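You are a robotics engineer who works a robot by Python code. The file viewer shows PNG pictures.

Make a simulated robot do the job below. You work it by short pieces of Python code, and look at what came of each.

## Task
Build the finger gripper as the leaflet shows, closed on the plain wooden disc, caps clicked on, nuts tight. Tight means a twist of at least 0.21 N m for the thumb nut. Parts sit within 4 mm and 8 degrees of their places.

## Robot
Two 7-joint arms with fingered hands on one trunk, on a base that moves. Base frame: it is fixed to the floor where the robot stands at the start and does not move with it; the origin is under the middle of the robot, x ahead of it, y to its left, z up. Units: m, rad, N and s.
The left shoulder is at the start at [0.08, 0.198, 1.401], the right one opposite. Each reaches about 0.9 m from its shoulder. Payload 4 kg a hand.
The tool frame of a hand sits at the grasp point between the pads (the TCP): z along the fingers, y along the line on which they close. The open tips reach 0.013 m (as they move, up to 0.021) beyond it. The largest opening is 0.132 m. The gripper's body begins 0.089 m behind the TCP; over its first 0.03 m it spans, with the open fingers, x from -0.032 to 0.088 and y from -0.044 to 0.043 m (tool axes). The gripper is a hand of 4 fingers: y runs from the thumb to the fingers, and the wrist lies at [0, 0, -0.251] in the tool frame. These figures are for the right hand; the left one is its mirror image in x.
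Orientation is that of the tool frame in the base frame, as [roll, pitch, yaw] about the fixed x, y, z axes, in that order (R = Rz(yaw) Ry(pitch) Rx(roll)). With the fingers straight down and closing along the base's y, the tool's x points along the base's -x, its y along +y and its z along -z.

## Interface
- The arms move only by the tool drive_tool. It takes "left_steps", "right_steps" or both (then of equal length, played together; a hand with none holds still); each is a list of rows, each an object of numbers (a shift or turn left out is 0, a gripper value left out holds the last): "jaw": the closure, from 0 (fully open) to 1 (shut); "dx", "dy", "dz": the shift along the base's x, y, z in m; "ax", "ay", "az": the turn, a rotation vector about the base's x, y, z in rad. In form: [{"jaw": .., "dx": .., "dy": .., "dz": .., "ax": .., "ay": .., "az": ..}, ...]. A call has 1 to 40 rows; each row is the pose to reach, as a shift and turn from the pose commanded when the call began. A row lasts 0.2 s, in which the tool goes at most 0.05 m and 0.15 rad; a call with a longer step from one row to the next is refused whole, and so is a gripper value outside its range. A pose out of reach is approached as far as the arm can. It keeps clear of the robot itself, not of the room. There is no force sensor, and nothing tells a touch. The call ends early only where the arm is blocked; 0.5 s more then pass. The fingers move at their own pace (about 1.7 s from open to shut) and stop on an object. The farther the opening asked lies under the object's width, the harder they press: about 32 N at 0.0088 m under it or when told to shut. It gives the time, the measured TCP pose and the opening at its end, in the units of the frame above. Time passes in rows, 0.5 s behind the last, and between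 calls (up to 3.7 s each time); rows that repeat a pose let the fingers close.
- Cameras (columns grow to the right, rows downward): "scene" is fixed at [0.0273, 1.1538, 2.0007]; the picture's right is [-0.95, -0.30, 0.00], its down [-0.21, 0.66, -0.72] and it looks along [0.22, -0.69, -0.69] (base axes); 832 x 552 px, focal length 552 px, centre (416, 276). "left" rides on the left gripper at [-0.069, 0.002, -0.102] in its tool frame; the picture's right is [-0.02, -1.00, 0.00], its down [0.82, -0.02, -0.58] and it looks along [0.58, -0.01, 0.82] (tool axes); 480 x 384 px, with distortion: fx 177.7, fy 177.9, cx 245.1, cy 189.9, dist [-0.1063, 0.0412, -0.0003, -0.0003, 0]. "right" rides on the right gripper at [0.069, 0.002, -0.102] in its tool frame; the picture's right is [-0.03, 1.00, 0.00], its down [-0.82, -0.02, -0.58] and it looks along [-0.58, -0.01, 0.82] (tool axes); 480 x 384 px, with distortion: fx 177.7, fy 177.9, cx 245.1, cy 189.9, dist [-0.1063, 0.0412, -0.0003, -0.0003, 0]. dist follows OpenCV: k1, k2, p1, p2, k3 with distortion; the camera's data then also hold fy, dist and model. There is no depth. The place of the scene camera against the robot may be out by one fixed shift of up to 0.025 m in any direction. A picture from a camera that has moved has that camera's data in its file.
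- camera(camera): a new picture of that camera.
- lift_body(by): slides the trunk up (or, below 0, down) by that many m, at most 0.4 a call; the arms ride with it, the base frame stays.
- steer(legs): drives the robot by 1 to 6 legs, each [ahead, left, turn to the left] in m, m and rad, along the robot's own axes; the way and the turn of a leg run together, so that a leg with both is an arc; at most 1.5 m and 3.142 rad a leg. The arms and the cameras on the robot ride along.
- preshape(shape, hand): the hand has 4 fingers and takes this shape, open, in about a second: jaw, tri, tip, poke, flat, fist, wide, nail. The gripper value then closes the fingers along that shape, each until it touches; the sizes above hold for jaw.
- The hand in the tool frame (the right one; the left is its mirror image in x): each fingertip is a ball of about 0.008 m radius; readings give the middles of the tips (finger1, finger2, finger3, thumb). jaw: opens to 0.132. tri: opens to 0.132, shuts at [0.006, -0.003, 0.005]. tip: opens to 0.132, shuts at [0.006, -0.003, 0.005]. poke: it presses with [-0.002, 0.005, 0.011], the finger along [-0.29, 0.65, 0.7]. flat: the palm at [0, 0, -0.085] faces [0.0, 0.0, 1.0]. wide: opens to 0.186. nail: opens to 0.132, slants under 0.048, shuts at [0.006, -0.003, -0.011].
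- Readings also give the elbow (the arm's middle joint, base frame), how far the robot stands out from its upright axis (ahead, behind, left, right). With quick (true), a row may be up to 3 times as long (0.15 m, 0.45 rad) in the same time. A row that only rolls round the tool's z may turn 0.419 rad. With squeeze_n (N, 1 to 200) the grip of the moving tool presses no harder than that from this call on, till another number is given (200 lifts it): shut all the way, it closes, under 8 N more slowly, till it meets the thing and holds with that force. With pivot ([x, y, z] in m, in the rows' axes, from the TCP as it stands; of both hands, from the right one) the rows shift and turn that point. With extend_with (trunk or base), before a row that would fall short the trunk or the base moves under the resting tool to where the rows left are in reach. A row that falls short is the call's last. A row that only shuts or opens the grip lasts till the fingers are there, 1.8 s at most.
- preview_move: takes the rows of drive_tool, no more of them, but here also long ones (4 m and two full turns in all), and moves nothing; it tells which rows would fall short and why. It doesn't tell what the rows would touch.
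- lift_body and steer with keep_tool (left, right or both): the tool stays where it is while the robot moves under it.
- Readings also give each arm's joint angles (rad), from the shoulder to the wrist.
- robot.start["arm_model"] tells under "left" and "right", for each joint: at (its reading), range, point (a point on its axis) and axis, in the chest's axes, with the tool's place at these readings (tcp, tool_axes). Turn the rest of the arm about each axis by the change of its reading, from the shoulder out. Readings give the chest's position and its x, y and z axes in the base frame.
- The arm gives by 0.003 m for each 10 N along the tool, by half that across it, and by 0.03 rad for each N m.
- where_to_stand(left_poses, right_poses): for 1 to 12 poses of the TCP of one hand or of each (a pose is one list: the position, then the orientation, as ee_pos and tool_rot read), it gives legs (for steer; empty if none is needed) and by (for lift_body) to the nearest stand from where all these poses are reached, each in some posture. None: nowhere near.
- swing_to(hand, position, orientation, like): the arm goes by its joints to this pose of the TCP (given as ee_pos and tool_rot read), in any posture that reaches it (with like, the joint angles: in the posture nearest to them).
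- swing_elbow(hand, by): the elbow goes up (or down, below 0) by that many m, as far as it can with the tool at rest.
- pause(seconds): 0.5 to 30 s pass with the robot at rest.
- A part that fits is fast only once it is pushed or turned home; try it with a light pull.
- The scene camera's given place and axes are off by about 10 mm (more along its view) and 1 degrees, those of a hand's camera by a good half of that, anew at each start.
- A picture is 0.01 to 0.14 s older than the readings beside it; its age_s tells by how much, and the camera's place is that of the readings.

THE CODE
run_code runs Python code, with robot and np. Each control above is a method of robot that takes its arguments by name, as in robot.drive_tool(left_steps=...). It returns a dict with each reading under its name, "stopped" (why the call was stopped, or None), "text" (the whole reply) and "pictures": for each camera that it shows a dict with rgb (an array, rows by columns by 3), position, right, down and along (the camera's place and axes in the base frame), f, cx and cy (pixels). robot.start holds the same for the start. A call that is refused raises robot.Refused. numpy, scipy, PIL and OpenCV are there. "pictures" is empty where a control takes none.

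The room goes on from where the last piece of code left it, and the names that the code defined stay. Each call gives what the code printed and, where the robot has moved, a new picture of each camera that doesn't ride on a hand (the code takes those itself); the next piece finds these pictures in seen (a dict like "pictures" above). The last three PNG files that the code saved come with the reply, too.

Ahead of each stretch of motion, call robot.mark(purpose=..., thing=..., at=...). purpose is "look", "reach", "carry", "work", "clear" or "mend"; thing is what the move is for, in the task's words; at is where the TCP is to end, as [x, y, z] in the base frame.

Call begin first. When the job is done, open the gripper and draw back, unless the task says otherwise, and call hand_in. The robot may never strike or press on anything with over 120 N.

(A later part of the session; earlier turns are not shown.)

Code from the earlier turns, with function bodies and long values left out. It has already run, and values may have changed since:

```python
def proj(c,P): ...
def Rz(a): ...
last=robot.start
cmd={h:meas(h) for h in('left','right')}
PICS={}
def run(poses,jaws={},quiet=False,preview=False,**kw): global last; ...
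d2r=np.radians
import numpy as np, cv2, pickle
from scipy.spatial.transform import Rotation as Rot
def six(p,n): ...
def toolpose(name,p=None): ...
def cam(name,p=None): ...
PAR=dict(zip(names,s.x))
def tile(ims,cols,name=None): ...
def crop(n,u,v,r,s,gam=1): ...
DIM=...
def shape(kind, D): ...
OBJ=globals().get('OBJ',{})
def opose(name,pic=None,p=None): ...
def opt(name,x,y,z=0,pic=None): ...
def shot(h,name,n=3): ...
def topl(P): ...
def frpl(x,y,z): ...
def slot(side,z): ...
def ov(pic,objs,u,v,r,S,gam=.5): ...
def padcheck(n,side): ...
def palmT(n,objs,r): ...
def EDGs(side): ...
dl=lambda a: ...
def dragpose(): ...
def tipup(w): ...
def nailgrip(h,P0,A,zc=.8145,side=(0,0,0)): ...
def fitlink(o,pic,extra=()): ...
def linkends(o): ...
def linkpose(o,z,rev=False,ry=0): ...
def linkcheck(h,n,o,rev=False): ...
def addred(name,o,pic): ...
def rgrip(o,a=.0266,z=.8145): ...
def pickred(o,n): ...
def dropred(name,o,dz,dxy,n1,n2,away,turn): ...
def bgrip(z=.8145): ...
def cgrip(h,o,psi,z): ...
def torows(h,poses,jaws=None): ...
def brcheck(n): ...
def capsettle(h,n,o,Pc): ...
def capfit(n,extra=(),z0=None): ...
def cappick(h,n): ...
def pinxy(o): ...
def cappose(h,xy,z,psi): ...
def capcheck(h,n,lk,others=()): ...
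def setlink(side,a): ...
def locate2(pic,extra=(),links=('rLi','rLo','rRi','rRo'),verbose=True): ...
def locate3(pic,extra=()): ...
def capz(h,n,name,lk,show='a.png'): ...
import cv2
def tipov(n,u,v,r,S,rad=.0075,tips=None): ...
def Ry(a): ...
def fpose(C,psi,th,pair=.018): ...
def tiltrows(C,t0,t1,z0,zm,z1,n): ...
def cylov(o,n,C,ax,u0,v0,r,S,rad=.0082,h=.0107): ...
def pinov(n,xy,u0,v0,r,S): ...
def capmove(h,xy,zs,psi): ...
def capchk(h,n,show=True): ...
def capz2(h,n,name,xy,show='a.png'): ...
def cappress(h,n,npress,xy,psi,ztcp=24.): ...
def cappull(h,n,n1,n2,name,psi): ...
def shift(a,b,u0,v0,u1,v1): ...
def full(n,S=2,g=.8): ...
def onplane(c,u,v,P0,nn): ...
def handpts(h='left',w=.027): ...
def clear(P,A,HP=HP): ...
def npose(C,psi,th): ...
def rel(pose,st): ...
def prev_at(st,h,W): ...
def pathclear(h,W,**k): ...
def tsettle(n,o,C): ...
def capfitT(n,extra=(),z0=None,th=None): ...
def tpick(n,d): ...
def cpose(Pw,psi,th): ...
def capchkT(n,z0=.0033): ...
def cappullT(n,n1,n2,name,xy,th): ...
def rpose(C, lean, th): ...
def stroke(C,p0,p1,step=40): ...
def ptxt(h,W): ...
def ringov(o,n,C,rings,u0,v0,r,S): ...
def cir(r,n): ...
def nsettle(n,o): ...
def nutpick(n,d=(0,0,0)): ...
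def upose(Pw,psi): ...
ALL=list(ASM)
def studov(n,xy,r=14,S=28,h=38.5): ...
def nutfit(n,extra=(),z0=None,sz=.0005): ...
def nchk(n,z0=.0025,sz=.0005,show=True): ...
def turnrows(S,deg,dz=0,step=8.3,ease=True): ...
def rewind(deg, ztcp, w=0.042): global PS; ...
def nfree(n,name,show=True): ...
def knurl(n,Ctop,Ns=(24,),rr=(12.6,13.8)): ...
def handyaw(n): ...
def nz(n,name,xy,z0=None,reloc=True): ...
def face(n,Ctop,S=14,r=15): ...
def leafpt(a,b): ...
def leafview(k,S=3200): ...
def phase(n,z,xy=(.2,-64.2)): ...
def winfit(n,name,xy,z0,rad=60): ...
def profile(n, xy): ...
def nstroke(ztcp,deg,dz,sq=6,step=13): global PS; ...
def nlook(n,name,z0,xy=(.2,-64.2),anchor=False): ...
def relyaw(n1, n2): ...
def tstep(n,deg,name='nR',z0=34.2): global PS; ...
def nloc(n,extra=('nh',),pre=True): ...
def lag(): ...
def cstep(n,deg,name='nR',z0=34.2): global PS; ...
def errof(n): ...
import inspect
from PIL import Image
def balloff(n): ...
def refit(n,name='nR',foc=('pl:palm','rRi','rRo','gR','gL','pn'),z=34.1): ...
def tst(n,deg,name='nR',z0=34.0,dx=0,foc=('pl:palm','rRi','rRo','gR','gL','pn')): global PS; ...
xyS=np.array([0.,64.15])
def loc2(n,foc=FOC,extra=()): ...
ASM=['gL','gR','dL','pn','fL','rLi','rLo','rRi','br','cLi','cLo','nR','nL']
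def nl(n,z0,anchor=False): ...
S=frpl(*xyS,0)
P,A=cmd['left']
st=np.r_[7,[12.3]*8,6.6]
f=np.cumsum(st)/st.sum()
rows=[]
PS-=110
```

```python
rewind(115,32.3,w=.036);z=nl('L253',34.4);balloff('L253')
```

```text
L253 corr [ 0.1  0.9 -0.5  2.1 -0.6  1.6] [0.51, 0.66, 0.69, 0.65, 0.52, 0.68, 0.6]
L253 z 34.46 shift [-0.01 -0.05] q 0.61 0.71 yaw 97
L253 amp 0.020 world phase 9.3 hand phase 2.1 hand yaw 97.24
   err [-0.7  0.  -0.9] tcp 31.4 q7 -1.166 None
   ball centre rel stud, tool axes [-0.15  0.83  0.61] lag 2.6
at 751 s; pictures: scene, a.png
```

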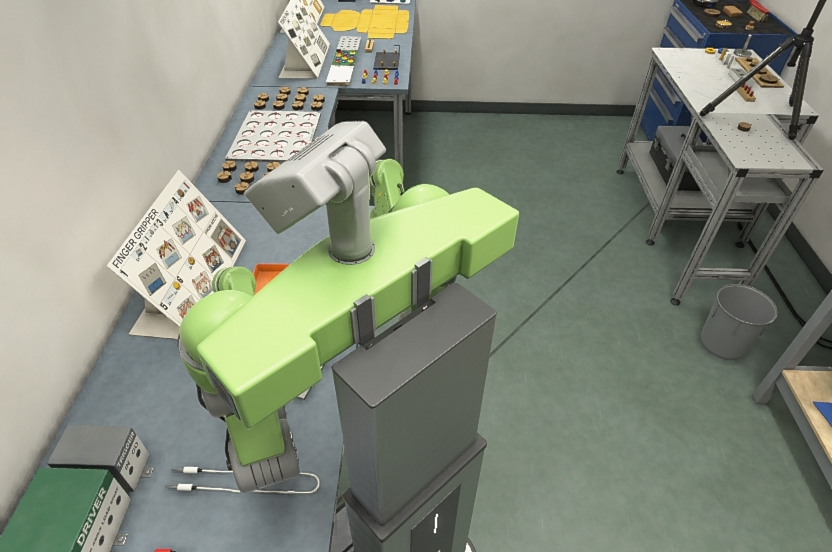

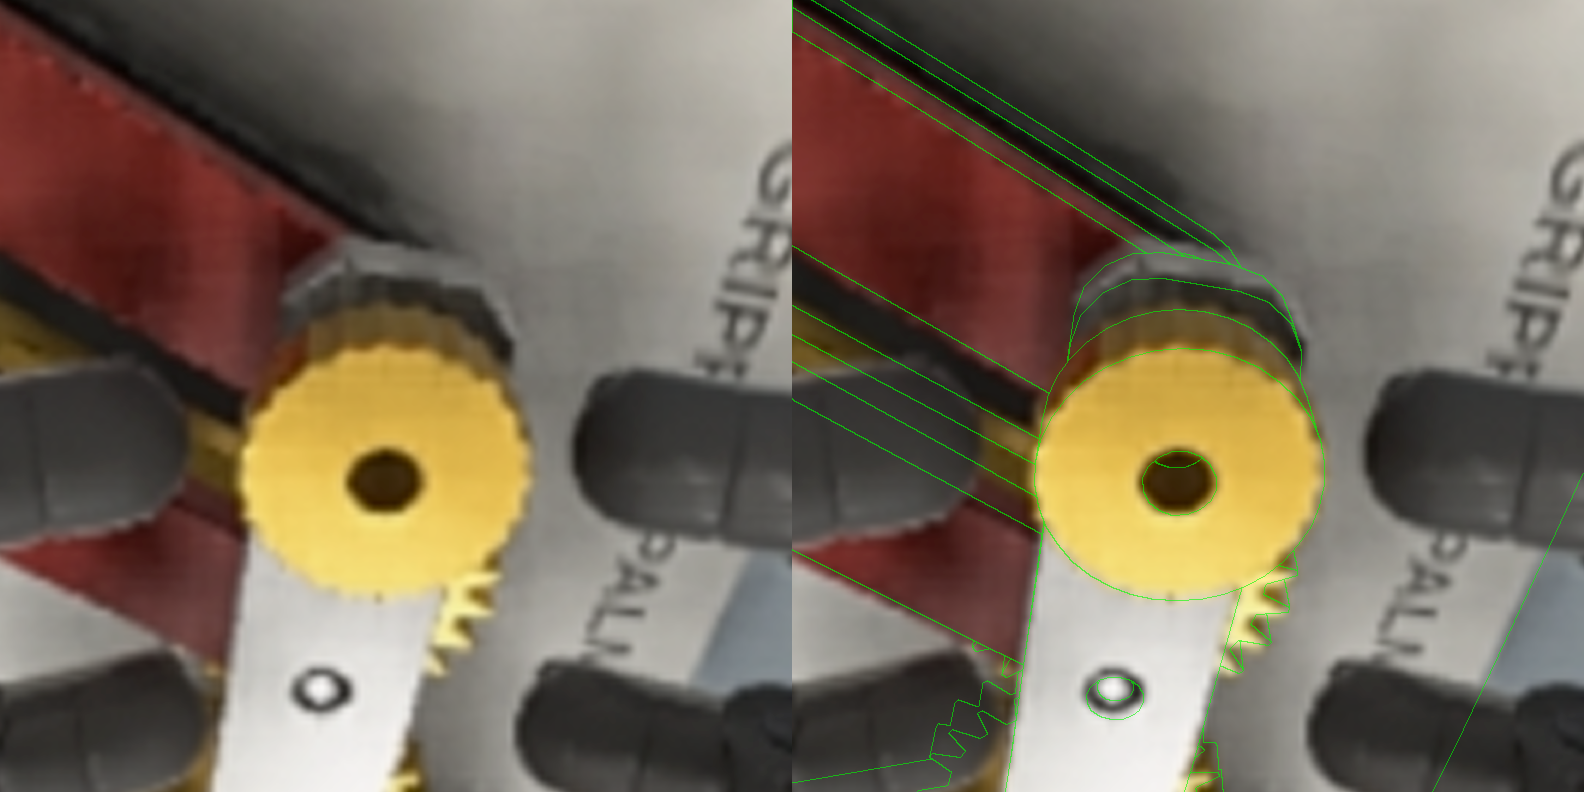

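```python
P,A=cmd['left'];P=P+A@np.array([.0009,-.0008,-.0012])
run({'left':[(P,A)]*11},{'left':[1.]*11},quiet=True,squeeze_n=200)
print(last['left_fingertips'],last['left_width'],last['stopped'])
z=nl('L254',34.4);balloff('L254')
def tl(n,deg,dx=0,dy=0):
    global PS
    S=frpl(*xyS,0);S[2]=0
    rows=turnrows(S,-deg,step=5.1);rows=[(P+A@np.array([dx,dy,0])*1e-3*(i+1)/len(rows),A) for i,(P,A) in enumerate(rows)]
    run({'left':rows},quiet=True);PS-=deg
    nl(n,34.3);print('   lag picture %.1f'%(Rot.from_matrix(toolpose(n)[1]@PICS[n]['cmd'][1].T).as_rotvec()[2]*1e3),last['left_fingertips']);balloff(n)
```

```text
[[-0.0176, 0.0199, -0.0123], [0.0181, 0.0041, -0.0118], [0.0185, -0.0049, -0.0111], [-0.0166, -0.0174, -0.012]] 0.0143 None
L254 corr [ 0.1  1.  -0.8  5.9 -5.  -2.4] [0.53, 0.69, 0.45, 0.78, 0.52, 0.73, 0.59]
L254 z 34.43 shift [-0.02 -0.02] q 0.82 0.87 yaw 97
L254 amp 0.013 world phase 7.8 hand phase 0.7 hand yaw 97.07
   err [ 0.2  0.4 -2. ] tcp 31.5 q7 -1.171 None
   ball centre rel stud, tool axes [ 0.53 -0.98  0.45] lag 3.6
at 753 s; pictures: scene, a.png
```

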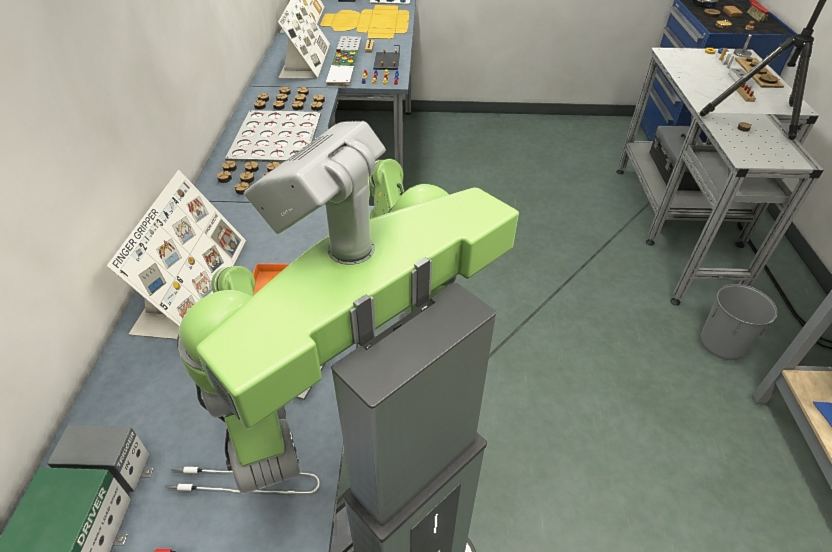

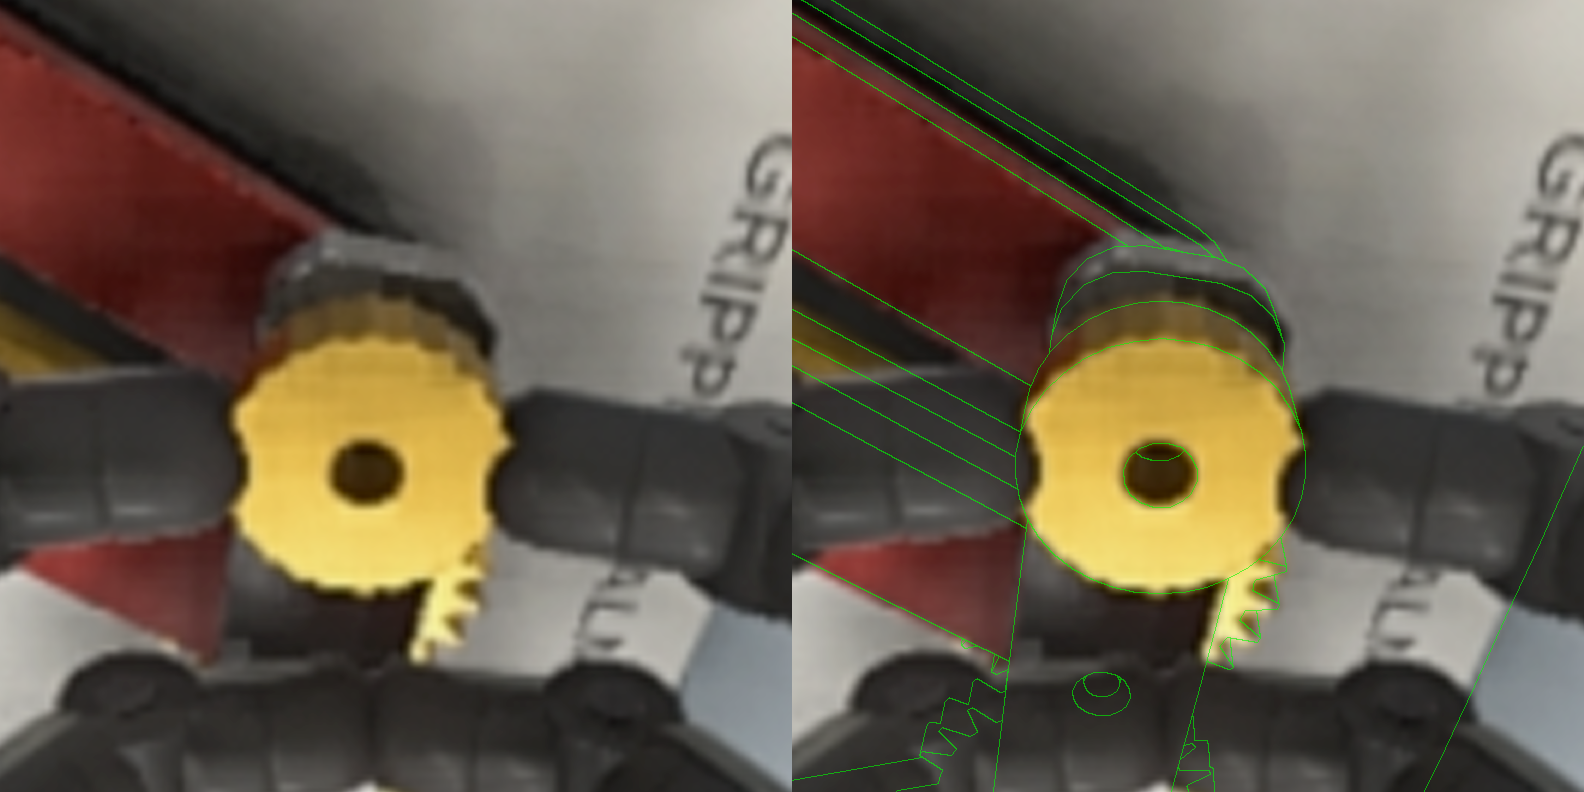

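```python
tl('L255',13,dy=.4)
def bo(n):
    P,A=toolpose(n);return A.T@(P+A@np.array([-.018,0,-.011])-frpl(*xyS,43))*1e3
if abs(bo('L255')[0])<2: tl('L256',13)
```

```text
L255 corr [-0.8  0.1 -0.9 -1.  -4.2  1.2] [0.49, 0.77, 0.73, 0.55, 0.76, 0.63]
L255 z 34.49 shift [-0.08 -0.07] q 0.84 0.90 yaw 85
L255 amp 0.015 world phase 1.8 hand phase 7.2 hand yaw 84.67
   err [ 0.9 -0.7 -1.2] tcp 32.3 q7 -1.36 None
   lag picture 11.7 [[-0.0176, 0.0199, -0.0123], [0.0181, 0.0041, -0.0118], [0.0185, -0.0049, -0.0111], [-0.0201, -0.0174, -0.0109]]
   ball centre rel stud, tool axes [ 1.45 -1.08 -0.21] lag 10.5
L256 corr [-0.   0.3 -1.  -1.6 -3.5 -0. ] [0.4, 0.8, 0.3, 0.46, 0.8, 0.62]
L256 z 34.49 shift [-0.07 -0.08] q 0.83 0.87 yaw 71
L256 amp 0.013 world phase 12.3 hand phase 1.0 hand yaw 71.37
   err [ 2.1  2.4 -1.5] tcp 32.0 q7 -1.564 None
   lag picture 6.4 [[-0.0176, 0.0199, -0.0123], [0.0181, 0.0041, -0.0118], [0.0185, -0.0049, -0.0111], [-0.0188, -0.0156, -0.0109]]
   ball centre rel stud, tool axes [-2.05 -1.45  0.02] lag 6.4
at 755 s; pictures: scene, a.png
```

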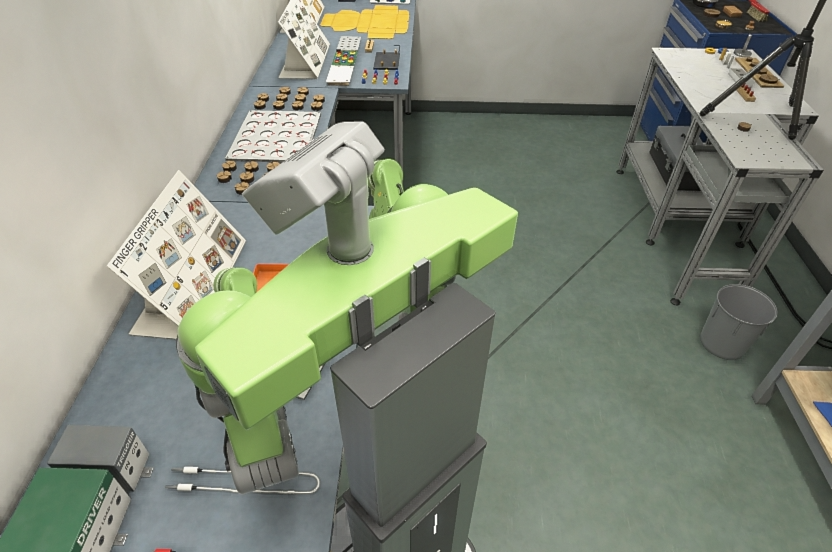

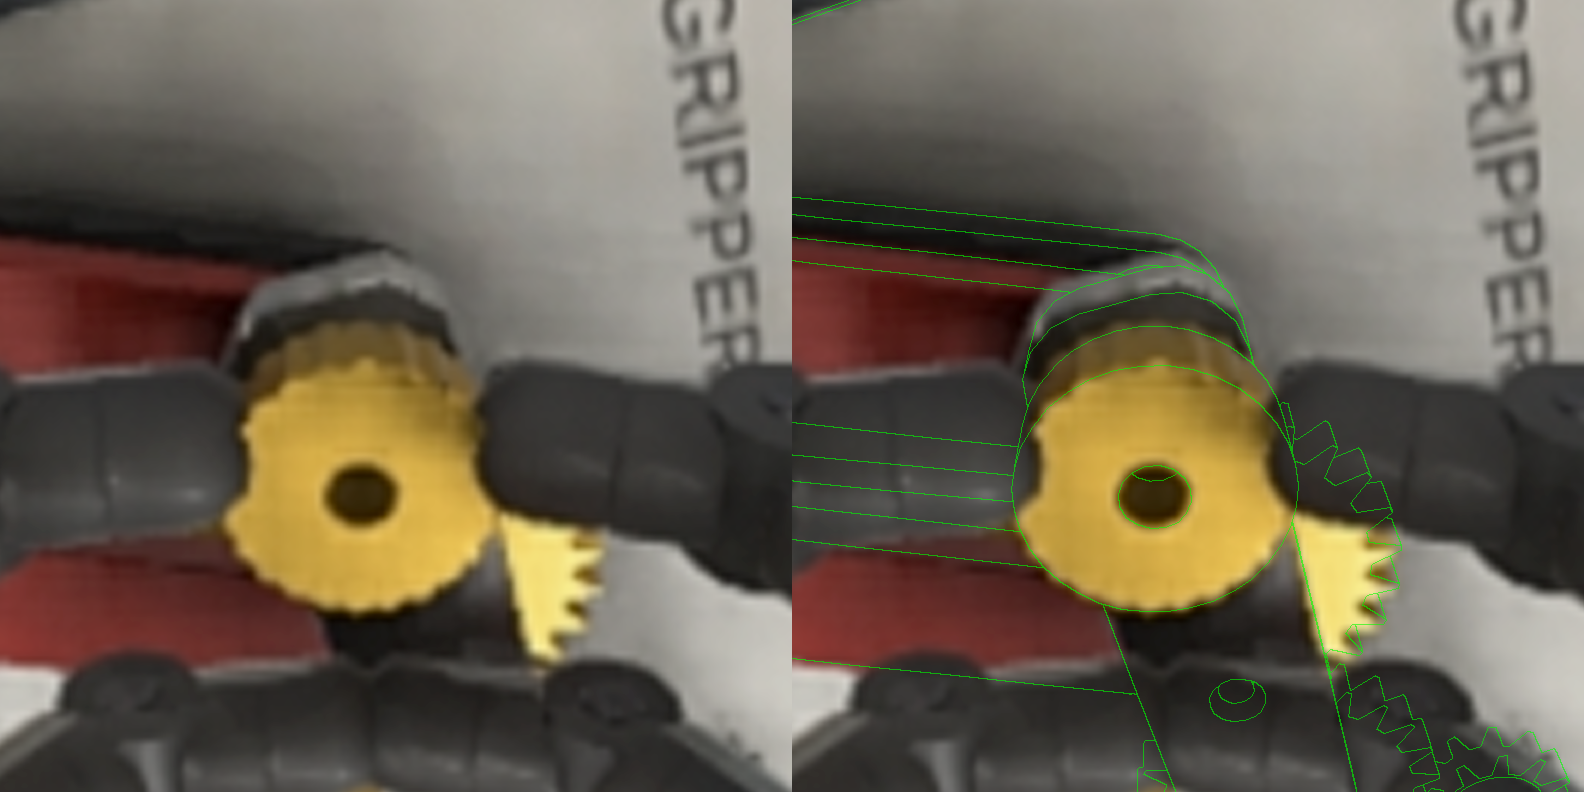

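```python
tl('L257',13,dx=1.5,dy=.4)
```

```text
L257 corr [ 0.4 -0.5  0.1  3.3 -3.2  0.5] [0.34, 0.56, 0.3, 0.47, 0.49, 0.58, 0.55]
L257 z 34.83 shift [-0.21 -0.29] q 0.55 0.70 yaw 58
L257 amp 0.014 world phase 10.6 hand phase 12.3 hand yaw 58.33
   err [ 2.7  1.2 -1.6] tcp 31.9 q7 -1.763 None
   lag picture 5.8 [[-0.0176, 0.0199, -0.0123], [0.0181, 0.0041, -0.0118], [0.0185, -0.0049, -0.0111], [-0.0188, -0.0156, -0.0109]]
   ball centre rel stud, tool axes [-0.01 -1.45  0.08] lag 5.3
at 756 s; pictures: scene, a.png
```

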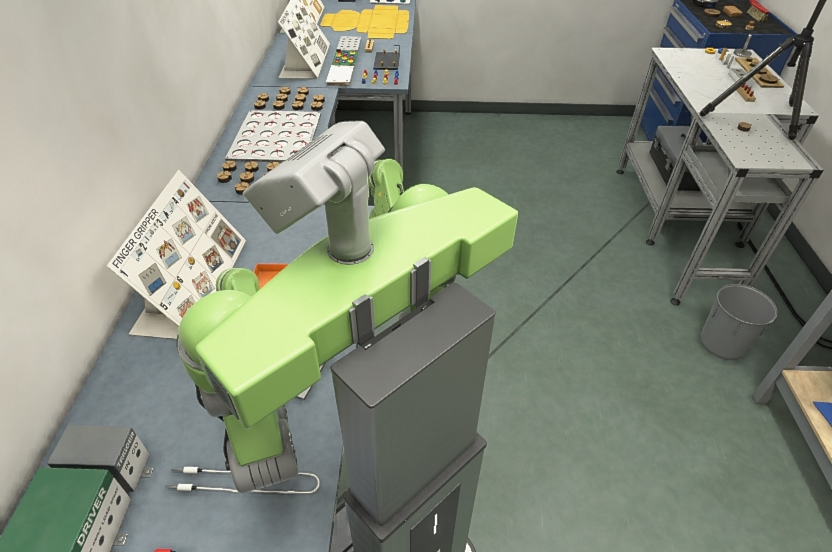

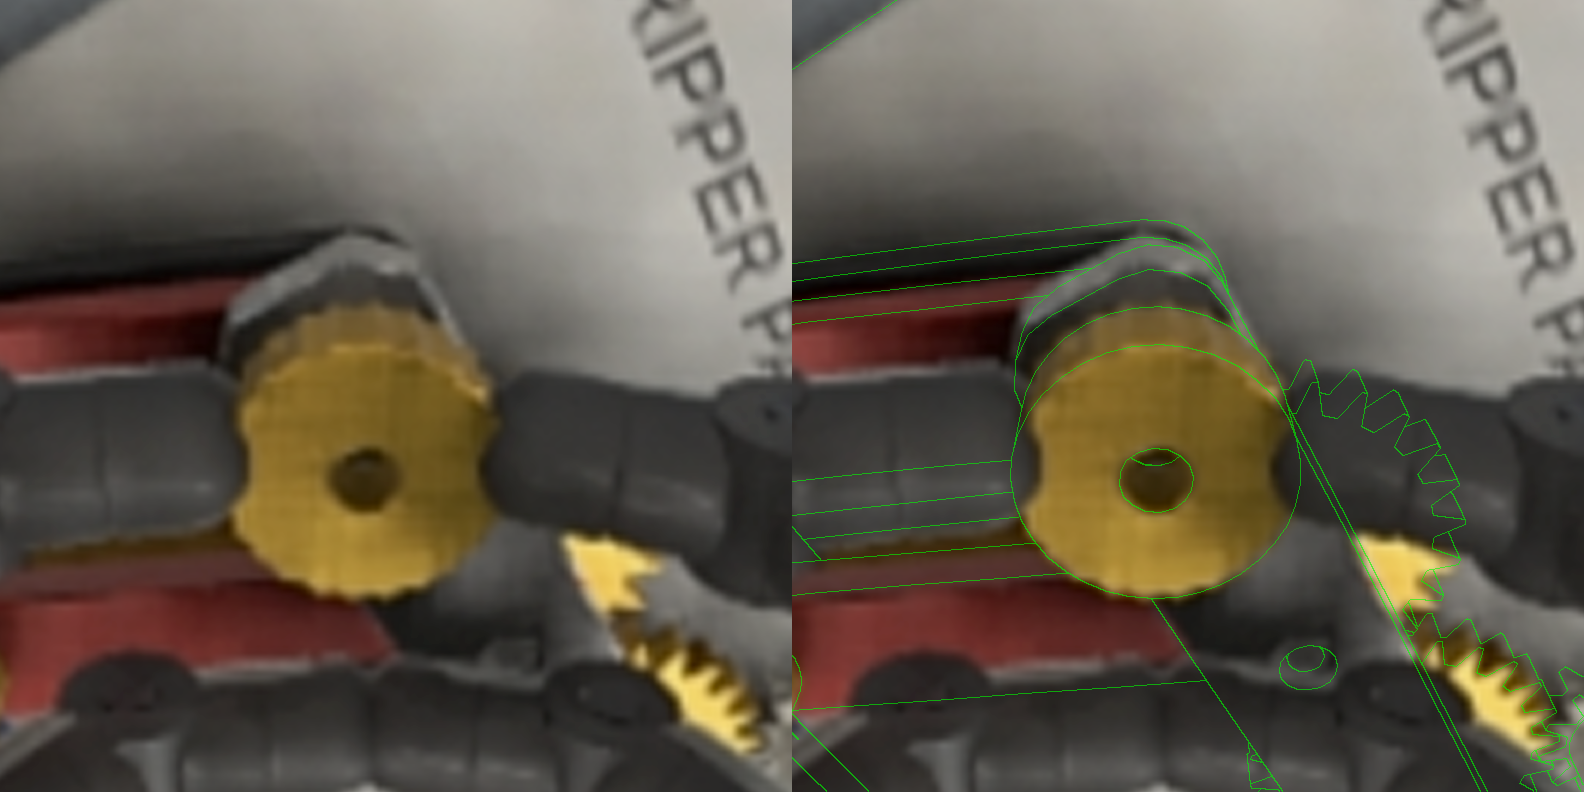

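```python
tl('L258',11,dx=0,dy=0)
```

```text
L258 corr [ 0.9  1.1  0.  -1.3 -5.2 -1.9] [0.29, 0.49, 0.31, 0.32, 0.58, 0.56]
L258 z 35.02 shift [-0.27 -0.33] q 0.49 0.75 yaw 48
L258 amp 0.010 world phase 7.7 hand phase 5.1 hand yaw 47.59
   err [ 2.1  0.4 -0.7] tcp 32.8 q7 -1.922 None
   lag picture 10.4 [[-0.0176, 0.0199, -0.0123], [0.0181, 0.0041, -0.0118], [0.0185, -0.0049, -0.0111], [-0.0187, -0.0168, -0.0105]]
   ball centre rel stud, tool axes [ 0.73 -1.03 -0.77] lag 12.3
at 757 s; pictures: scene, a.png
```

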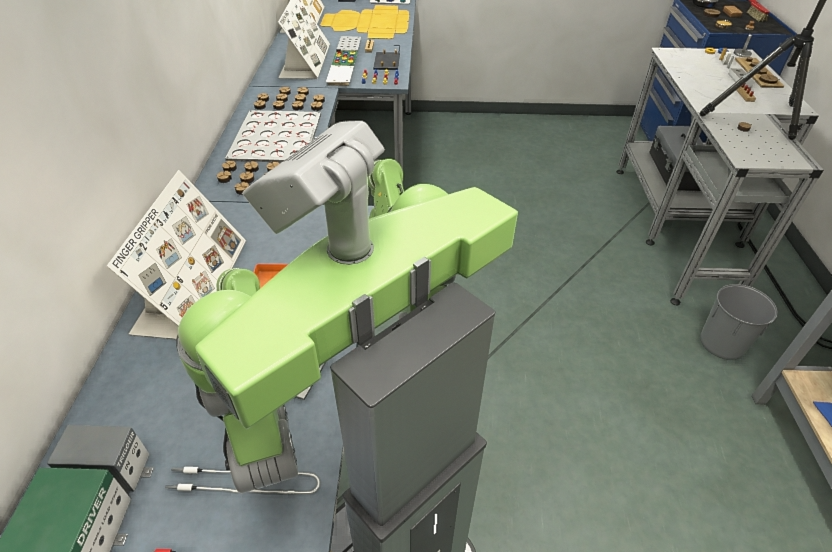

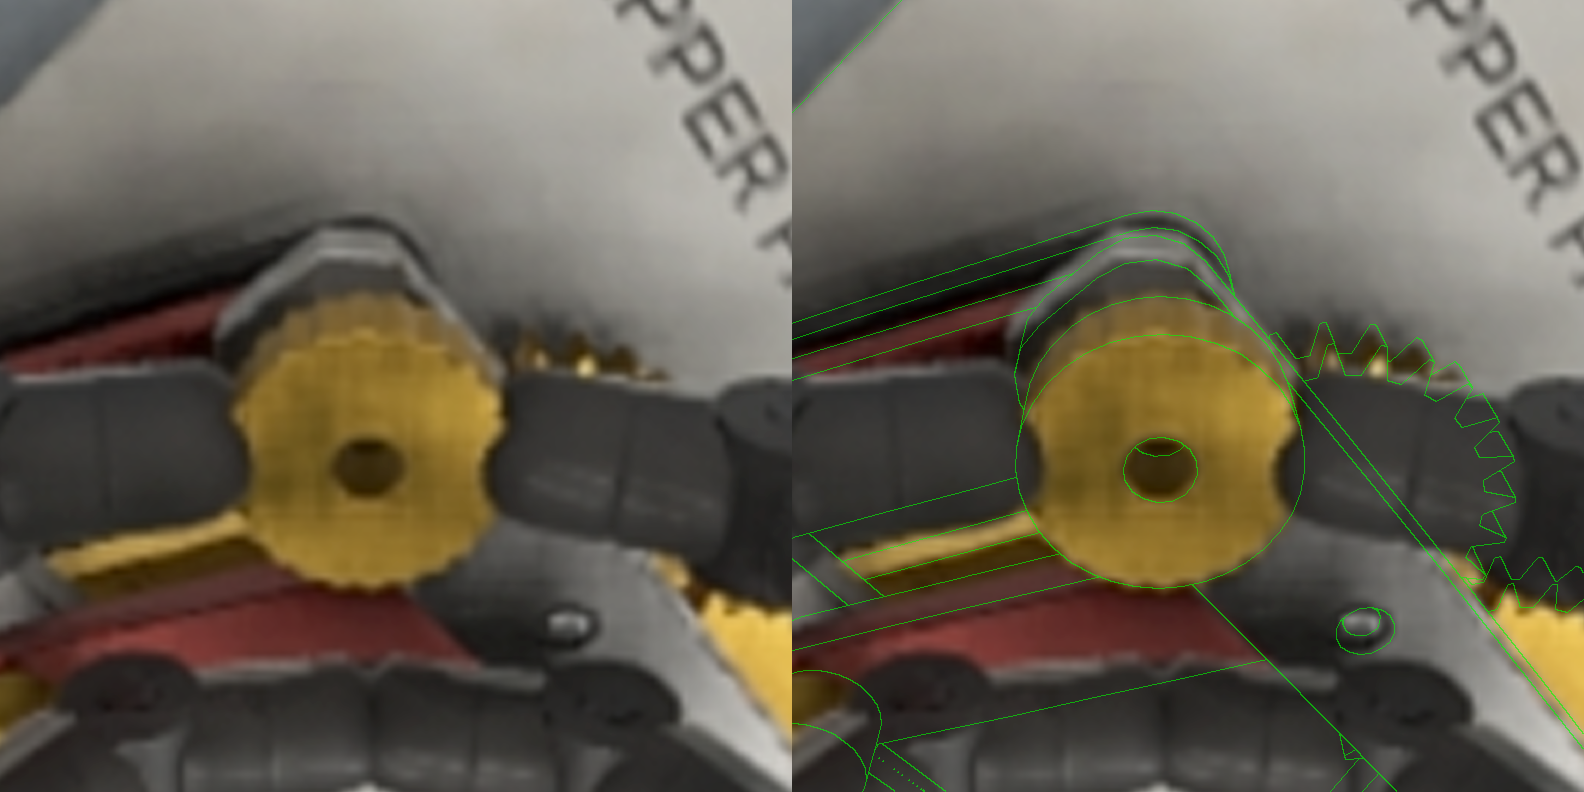

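```python
tl('L259',13,dx=0,dy=0)
```

```text
L259 corr [ 0.1  0.9  0.2 -5.5 -4.5  1.2] [0.37, 0.5, 0.5, 0.53, 0.55, 0.67, 0.68]
L259 z 34.71 shift [-0.12 -0.01] q 0.63 0.85 yaw 35
L259 amp 0.017 world phase 10.8 hand phase 6.1 hand yaw 34.71
   err [ 2.   0.3 -0.4] tcp 33.1 q7 -2.117 None
   lag picture 12.3 [[-0.0176, 0.0199, -0.0123], [0.0181, 0.0041, -0.0118], [0.0185, -0.0049, -0.0111], [-0.0181, -0.0172, -0.012]]
   ball centre rel stud, tool axes [ 0.52 -0.6  -1.  ] lag 11.2
at 758 s; pictures: scene, a.png
```

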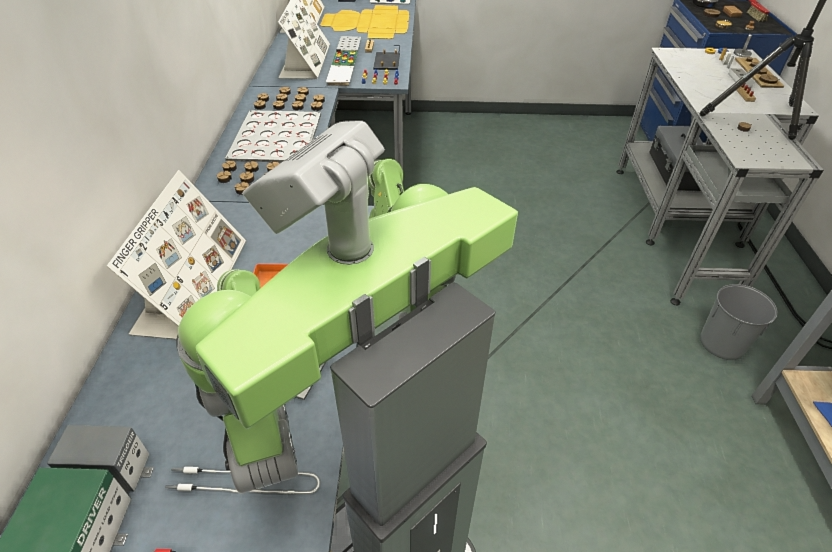

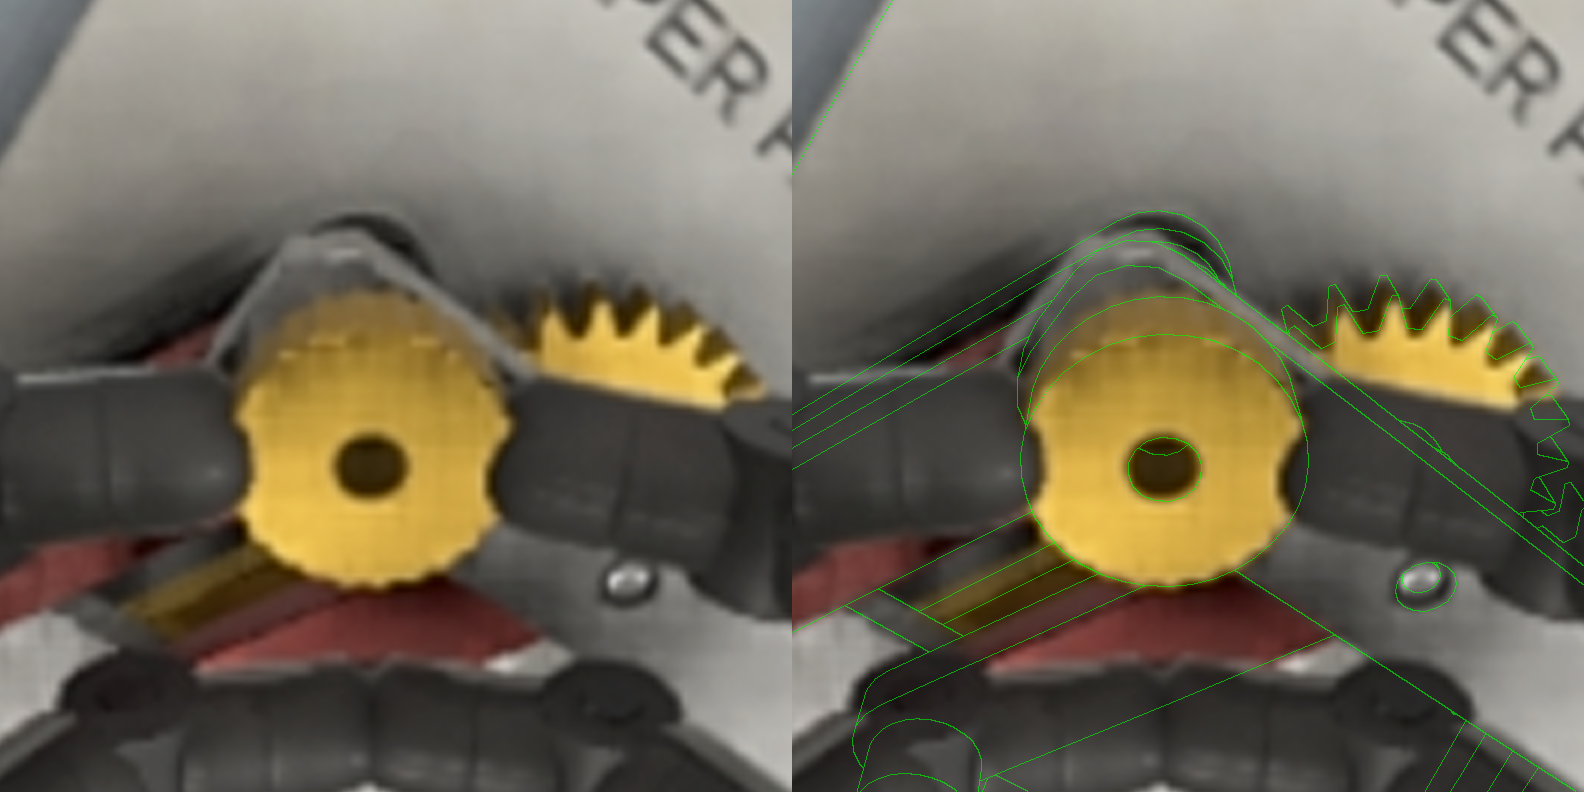

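```python
print(ALL)
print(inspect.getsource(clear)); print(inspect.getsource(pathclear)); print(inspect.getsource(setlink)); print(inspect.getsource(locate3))
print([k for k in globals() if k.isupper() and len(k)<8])
for o in ['fL','fR','kL','kR','disc','gL','gR','dL','dR','rLi','rLo','rRi','rRo']: print(o,OBJ[o],np.round(six(PAR,o)[:3]*1e3,1),np.round(np.degrees(six(PAR,o)[3:]),1))
```

```text
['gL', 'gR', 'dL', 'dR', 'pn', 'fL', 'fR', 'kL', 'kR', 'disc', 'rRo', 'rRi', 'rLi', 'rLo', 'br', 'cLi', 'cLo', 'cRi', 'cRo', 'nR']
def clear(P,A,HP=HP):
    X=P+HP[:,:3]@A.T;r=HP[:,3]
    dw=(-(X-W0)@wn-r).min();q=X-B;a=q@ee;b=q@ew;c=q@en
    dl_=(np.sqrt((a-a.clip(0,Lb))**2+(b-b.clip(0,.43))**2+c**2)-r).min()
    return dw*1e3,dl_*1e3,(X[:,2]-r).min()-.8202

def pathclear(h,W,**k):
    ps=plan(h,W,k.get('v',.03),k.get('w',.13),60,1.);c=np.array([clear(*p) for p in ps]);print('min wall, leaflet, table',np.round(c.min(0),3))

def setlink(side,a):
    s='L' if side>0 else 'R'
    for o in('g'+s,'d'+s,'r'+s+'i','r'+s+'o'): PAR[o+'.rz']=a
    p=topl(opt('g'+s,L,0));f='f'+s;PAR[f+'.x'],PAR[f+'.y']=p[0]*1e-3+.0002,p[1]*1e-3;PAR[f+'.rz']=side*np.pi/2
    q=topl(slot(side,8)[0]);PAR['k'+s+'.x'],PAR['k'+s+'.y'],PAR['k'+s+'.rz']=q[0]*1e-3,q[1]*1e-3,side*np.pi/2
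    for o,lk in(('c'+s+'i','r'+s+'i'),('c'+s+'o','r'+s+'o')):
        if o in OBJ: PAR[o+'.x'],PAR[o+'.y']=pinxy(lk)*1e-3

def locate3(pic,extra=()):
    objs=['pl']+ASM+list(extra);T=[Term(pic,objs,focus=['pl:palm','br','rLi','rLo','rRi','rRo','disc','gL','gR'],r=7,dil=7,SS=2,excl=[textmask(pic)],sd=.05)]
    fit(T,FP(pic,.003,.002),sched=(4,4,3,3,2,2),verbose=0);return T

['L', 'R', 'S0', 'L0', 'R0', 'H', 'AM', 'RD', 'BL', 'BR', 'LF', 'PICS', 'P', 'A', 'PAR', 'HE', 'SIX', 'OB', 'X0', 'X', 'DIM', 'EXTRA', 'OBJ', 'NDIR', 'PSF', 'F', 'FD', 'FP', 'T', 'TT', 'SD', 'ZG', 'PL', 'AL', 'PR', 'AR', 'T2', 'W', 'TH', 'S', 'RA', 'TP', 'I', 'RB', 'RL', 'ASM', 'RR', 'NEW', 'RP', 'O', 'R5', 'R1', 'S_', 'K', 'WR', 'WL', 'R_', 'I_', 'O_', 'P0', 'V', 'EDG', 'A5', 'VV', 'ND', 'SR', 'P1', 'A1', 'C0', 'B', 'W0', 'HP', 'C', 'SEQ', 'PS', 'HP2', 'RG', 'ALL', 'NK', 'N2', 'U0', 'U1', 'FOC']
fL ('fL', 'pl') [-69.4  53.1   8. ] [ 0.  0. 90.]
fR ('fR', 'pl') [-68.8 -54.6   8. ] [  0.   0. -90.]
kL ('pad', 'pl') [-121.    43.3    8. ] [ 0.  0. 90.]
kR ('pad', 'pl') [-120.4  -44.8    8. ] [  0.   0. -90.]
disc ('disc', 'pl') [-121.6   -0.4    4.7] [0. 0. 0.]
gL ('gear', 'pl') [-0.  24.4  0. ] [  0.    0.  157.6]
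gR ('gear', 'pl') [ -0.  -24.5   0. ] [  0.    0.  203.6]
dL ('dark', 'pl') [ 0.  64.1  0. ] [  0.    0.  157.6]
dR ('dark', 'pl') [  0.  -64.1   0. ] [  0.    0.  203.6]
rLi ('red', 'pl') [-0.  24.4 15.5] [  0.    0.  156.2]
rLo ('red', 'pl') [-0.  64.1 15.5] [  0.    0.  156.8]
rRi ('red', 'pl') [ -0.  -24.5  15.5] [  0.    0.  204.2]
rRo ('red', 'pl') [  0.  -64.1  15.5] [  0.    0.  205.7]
at 758 s; pictures: none, as the robot has not moved
```

```python
def planview(n,z,x0=-185,x1=75,y0=-125,y1=125,S=4,gam=.85):
    c=cam(n);xs=np.arange(x1,x0,-1/S);ys=np.arange(y1,y0,-1/S);Y,X=np.meshgrid(ys,xs)
    O=frpl(0,0,z);ex=frpl(1,0,z)-O;ey=frpl(0,1,z)-O;Wd=O+X[...,None]*ex+Y[...,None]*ey
    uv=proj(c,Wd.reshape(-1,3)).reshape(X.shape+(2,)).astype(np.float32)
    im=cv2.remap(PICS[n]['rgb'].astype(np.float32),uv[...,0],uv[...,1],cv2.INTER_CUBIC).clip(0,255);im=np.ascontiguousarray((255*(im/255)**gam).astype(np.uint8))
    for x in range(int(np.ceil(x0/20)*20),int(x1),20):
        for y in range(int(np.ceil(y0/20)*20),int(y1),20):
            p=(int((y1-y)*S),int((x1-x)*S));cv2.drawMarker(im,p,(0,255,0),cv2.MARKER_CROSS,6,1)
        cv2.putText(im,str(x),(2,int((x1-x)*S)),0,.45,(255,0,0),1)
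    for y in range(int(np.ceil(y0/20)*20),int(y1),20): cv2.putText(im,str(y),(int((y1-y)*S)-10,12),0,.45,(255,0,0),1)
    return im
best=[]
for n,c in PICS.items():
    if isinstance(n,str) and n[0] in 'LR' and n[1:].isdigit() and int(n[1:])>150 and 'tips' in c:
        cc=cam(n);uv=proj(cc,np.array([frpl(-125,55,15),frpl(-125,-55,15),frpl(-150,0,15)]));P=topl(toolpose(n)[0])
        if (uv[:,1]<150).all() and (uv[:,1]>5).all() and (uv[:,0]>5).all() and (uv[:,0]<475).all(): best.append(n);print(n,np.round(P),np.round(uv).tolist())
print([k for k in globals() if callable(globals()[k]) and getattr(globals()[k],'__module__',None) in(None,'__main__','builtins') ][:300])
```

```text
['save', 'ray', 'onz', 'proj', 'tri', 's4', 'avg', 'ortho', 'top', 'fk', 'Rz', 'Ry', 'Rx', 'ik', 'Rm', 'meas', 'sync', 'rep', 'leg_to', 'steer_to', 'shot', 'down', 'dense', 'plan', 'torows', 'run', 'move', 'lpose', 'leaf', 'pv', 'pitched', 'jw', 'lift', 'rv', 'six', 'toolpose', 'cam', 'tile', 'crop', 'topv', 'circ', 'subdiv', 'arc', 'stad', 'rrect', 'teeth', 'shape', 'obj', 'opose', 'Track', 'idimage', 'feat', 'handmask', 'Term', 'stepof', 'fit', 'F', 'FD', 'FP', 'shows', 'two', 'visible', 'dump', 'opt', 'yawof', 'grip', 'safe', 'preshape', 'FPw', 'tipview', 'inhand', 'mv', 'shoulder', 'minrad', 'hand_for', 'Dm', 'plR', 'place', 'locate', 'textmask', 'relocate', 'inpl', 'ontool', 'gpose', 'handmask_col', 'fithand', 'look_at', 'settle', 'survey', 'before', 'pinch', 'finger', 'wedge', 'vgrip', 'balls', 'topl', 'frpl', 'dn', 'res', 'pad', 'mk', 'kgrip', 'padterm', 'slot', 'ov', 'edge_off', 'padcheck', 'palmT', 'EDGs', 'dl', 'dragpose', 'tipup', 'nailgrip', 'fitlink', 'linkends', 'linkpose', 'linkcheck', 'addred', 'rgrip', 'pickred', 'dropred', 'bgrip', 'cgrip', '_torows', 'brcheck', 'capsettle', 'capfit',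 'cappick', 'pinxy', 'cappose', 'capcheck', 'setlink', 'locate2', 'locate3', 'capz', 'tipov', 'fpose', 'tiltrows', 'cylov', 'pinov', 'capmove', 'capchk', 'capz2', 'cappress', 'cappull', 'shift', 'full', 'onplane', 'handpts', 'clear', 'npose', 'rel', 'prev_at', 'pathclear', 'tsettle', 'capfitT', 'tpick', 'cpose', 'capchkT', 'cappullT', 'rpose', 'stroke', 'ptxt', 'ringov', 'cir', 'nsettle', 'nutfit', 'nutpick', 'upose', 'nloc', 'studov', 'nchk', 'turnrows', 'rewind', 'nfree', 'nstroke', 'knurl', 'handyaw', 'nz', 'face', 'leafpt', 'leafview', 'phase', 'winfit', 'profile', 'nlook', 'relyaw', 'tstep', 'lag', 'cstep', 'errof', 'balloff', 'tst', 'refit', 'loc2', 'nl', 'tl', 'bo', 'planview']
at 758 s; pictures: none, as the robot has not moved
```

```python
s=shape('fL',PAR) if len(inspect.signature(shape).parameters)>1 else shape('fL')
print(type(s),len(s))
def desc(x,d=0):
    if isinstance(x,np.ndarray): return 'arr'+str(x.shape)
    if isinstance(x,(list,tuple)): return [desc(y) for y in x[:8]]
    if isinstance(x,dict): return {k:desc(v) for k,v in x.items()}
    return x
print(desc(s));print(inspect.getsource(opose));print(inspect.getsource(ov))
```

```text
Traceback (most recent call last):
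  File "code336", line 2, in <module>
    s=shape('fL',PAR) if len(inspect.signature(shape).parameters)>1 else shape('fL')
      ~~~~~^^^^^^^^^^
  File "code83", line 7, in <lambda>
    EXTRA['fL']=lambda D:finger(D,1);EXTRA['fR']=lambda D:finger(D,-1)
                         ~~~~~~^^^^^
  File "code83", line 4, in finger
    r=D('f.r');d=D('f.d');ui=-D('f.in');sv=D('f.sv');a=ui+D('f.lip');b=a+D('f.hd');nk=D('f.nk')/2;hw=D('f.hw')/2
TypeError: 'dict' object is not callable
at 758 s; pictures: none, as the robot has not moved
```

```python
Dg=lambda k: PAR.get(k,DIM.get(k))
def desc(x):
    if isinstance(x,np.ndarray): return 'arr'+str(x.shape)
    if isinstance(x,(list,tuple)): return [desc(y) for y in x[:12]]
    if isinstance(x,dict): return {k:desc(v) for k,v in x.items()}
    return x
for k in('fL','pad','disc',OBJ['pl'][0]): print(k,desc(shape(k,Dg)))
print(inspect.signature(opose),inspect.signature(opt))
```

```text
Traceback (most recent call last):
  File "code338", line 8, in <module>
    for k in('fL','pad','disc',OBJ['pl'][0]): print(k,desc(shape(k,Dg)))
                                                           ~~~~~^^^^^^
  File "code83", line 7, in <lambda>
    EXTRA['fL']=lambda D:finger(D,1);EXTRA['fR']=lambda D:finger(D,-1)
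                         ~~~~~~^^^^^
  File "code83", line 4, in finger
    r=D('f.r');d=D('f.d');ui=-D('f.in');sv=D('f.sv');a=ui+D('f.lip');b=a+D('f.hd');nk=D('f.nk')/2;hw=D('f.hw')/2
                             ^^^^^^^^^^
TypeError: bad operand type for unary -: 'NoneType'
at 758 s; pictures: none, as the robot has not moved
```

```python
print([k for k in PAR if not any(k.endswith('.'+s) for s in 'x y z rx ry rz'.split())][:120])
```

```text
['#L', '#t', '#g.w', '#g.ro', '#g.ri', '#g.wt', '#g.wr', '#g.ph', '#g.hub', '#g.hh', '#g.hole', '#pin.r', '#pin.h', '#pin.r2', '#pin.h2', '#d.w', '#d.hub', '#r.w', '#r.hole', '#r.t', '#b.L', '#b.w', '#b.r', '#b.t', '#b.hole', '#a', '#b', '#cap.r', '#cap.h', '#nut.r', '#nut.h', '#nut.hole', '#p.ro', '#p.ri', '#p.t', '#p.r', '#p.h', '#p.hole', '#disc.r', '#disc.h', '#pl.t', '#pl.w', '#pl.x0', '#pl.x1', '#bl.w', '#bl.x0', '#bl.x1', '#bl.h', '#rec.r', '#rec.d', '#post.r', '#post.h', '#post.r2', '#post.h2', '#post.h3', '#pp.r', '#pp.h', 'table', '#p.wt', '#p.wr', '#f.r', '#f.d', '#f.in', '#f.v0', '#f.tip', '#f.tw', '#f.sv', '#f.nk', '#f.lip', '#f.hd', '#f.hw', '#f.hole', '#f.t', '#k.hd', '#k.hw', '#k.nk', '#k.nl', '#k.t', '#k.L', '#k.h', '#nut.z0']
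at 758 s; pictures: none, as the robot has not moved
```

```python
print({k:round(PAR[k]*1e3,1) for k in PAR if k[:3] in('#f.','#k.','#bl','#re','#di') or k in('#L',)}, [k for k in PAR if 'rec' in k])
Dg=lambda k: PAR['#'+k]
for k in('fL','pad','disc'): print(k,desc(shape(k,Dg)))
print(desc(opose('fL')))
```

```text
{'#L': 75.2, '#disc.r': 25.2, '#disc.h': 19.4, '#bl.w': 79.8, '#bl.x0': -159.7, '#bl.x1': -88.3, '#bl.h': 7.8, '#rec.x': -121.8, '#rec.r': 27.3, '#rec.d': 4.5, '#f.r': 10.8, '#f.d': 39.7, '#f.in': 16.2, '#f.v0': 15.3, '#f.tip': 79.9, '#f.tw': 12.1, '#f.sv': 51.7, '#f.nk': 7.1, '#f.lip': 3.4, '#f.hd': 6.0, '#f.hw': 16.2, '#f.hole': 5.5, '#f.t': 7.2, '#k.hd': 4.8, '#k.hw': 14.5, '#k.nk': 6.3, '#k.nl': 4.7, '#k.t': 7.2, '#k.L': 39.5, '#k.h': 15.0} ['#rec.x', '#rec.r', '#rec.d']
fL [['arr(41, 2)', ['arr(28, 2)', 'arr(28, 2)'], 0, 0.007200000000000001, 'finger']]
pad [['arr(16, 2)', [], 0, 0.015036222114810012, 'pad']]
disc [['arr(48, 2)', [], 0, 0.019364853719613908, 'disc']]
['arr(3,)', 'arr(3, 3)']
at 758 s; pictures: none, as the robot has not moved
```

```python
def outl(o,i=0):
    P,A=opose(o);s=shape(OBJ[o][0],Dg)[i];X=P+np.c_[s[0],np.full(len(s[0]),s[3])]@A.T;return np.array([topl(x) for x in X])
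def draw(im,x1=75,y1=125,S=4,objs=('fL','fR','kL','kR','disc','rLi','rLo','rRi','rRo','cLi','cLo','cRi','cRo','br')):
    for o in objs:
        q=outl(o);cv2.polylines(im,[np.round(np.c_[(y1-q[:,1])*S,(x1-q[:,0])*S]).astype(np.int32)],True,(255,255,0),1)
    return im
a=draw(planview('L251',15.2));b=draw(planview('L239',15.2));tile([a,b],2,'a.png') if False else Image.fromarray(np.hstack([a[:,:960],b[:,40:]])).save('a.png')
q=outl('fL');print(np.round(q[q[:,0]<-80],1).tolist());print(np.round(outl('kL')[::1],1).tolist())
```

```text
[[-86.2, 94.1, 15.2], [-96.7, 86.6, 15.2], [-107.2, 79.1, 15.2], [-117.7, 71.5, 15.2], [-128.2, 64.0, 15.2], [-138.8, 56.5, 15.2], [-149.3, 49.0, 15.2], [-149.3, 36.9, 15.2], [-136.9, 36.9, 15.2], [-124.6, 36.9, 15.2], [-124.6, 40.3, 15.2], [-129.1, 40.3, 15.2], [-129.1, 46.3, 15.2], [-121.0, 46.3, 15.2], [-112.9, 46.3, 15.2], [-112.9, 40.3, 15.2], [-117.5, 40.3, 15.2], [-117.5, 36.9, 15.2], [-106.5, 36.9, 15.2], [-95.6, 36.9, 15.2], [-84.6, 36.9, 15.2]]
[[-113.8, 45.7, 23.0], [-128.3, 45.7, 23.0], [-128.3, 40.9, 23.0], [-124.2, 40.9, 23.0], [-124.2, 36.2, 23.0], [-132.5, 36.2, 23.0], [-140.8, 36.2, 23.0], [-140.8, 29.0, 23.0], [-127.6, 29.0, 23.0], [-114.4, 29.0, 23.0], [-101.3, 29.0, 23.0], [-101.3, 36.2, 23.0], [-109.6, 36.2, 23.0], [-117.9, 36.2, 23.0], [-117.9, 40.9, 23.0], [-113.8, 40.9, 23.0]]
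at 758 s; pictures: a.png
```

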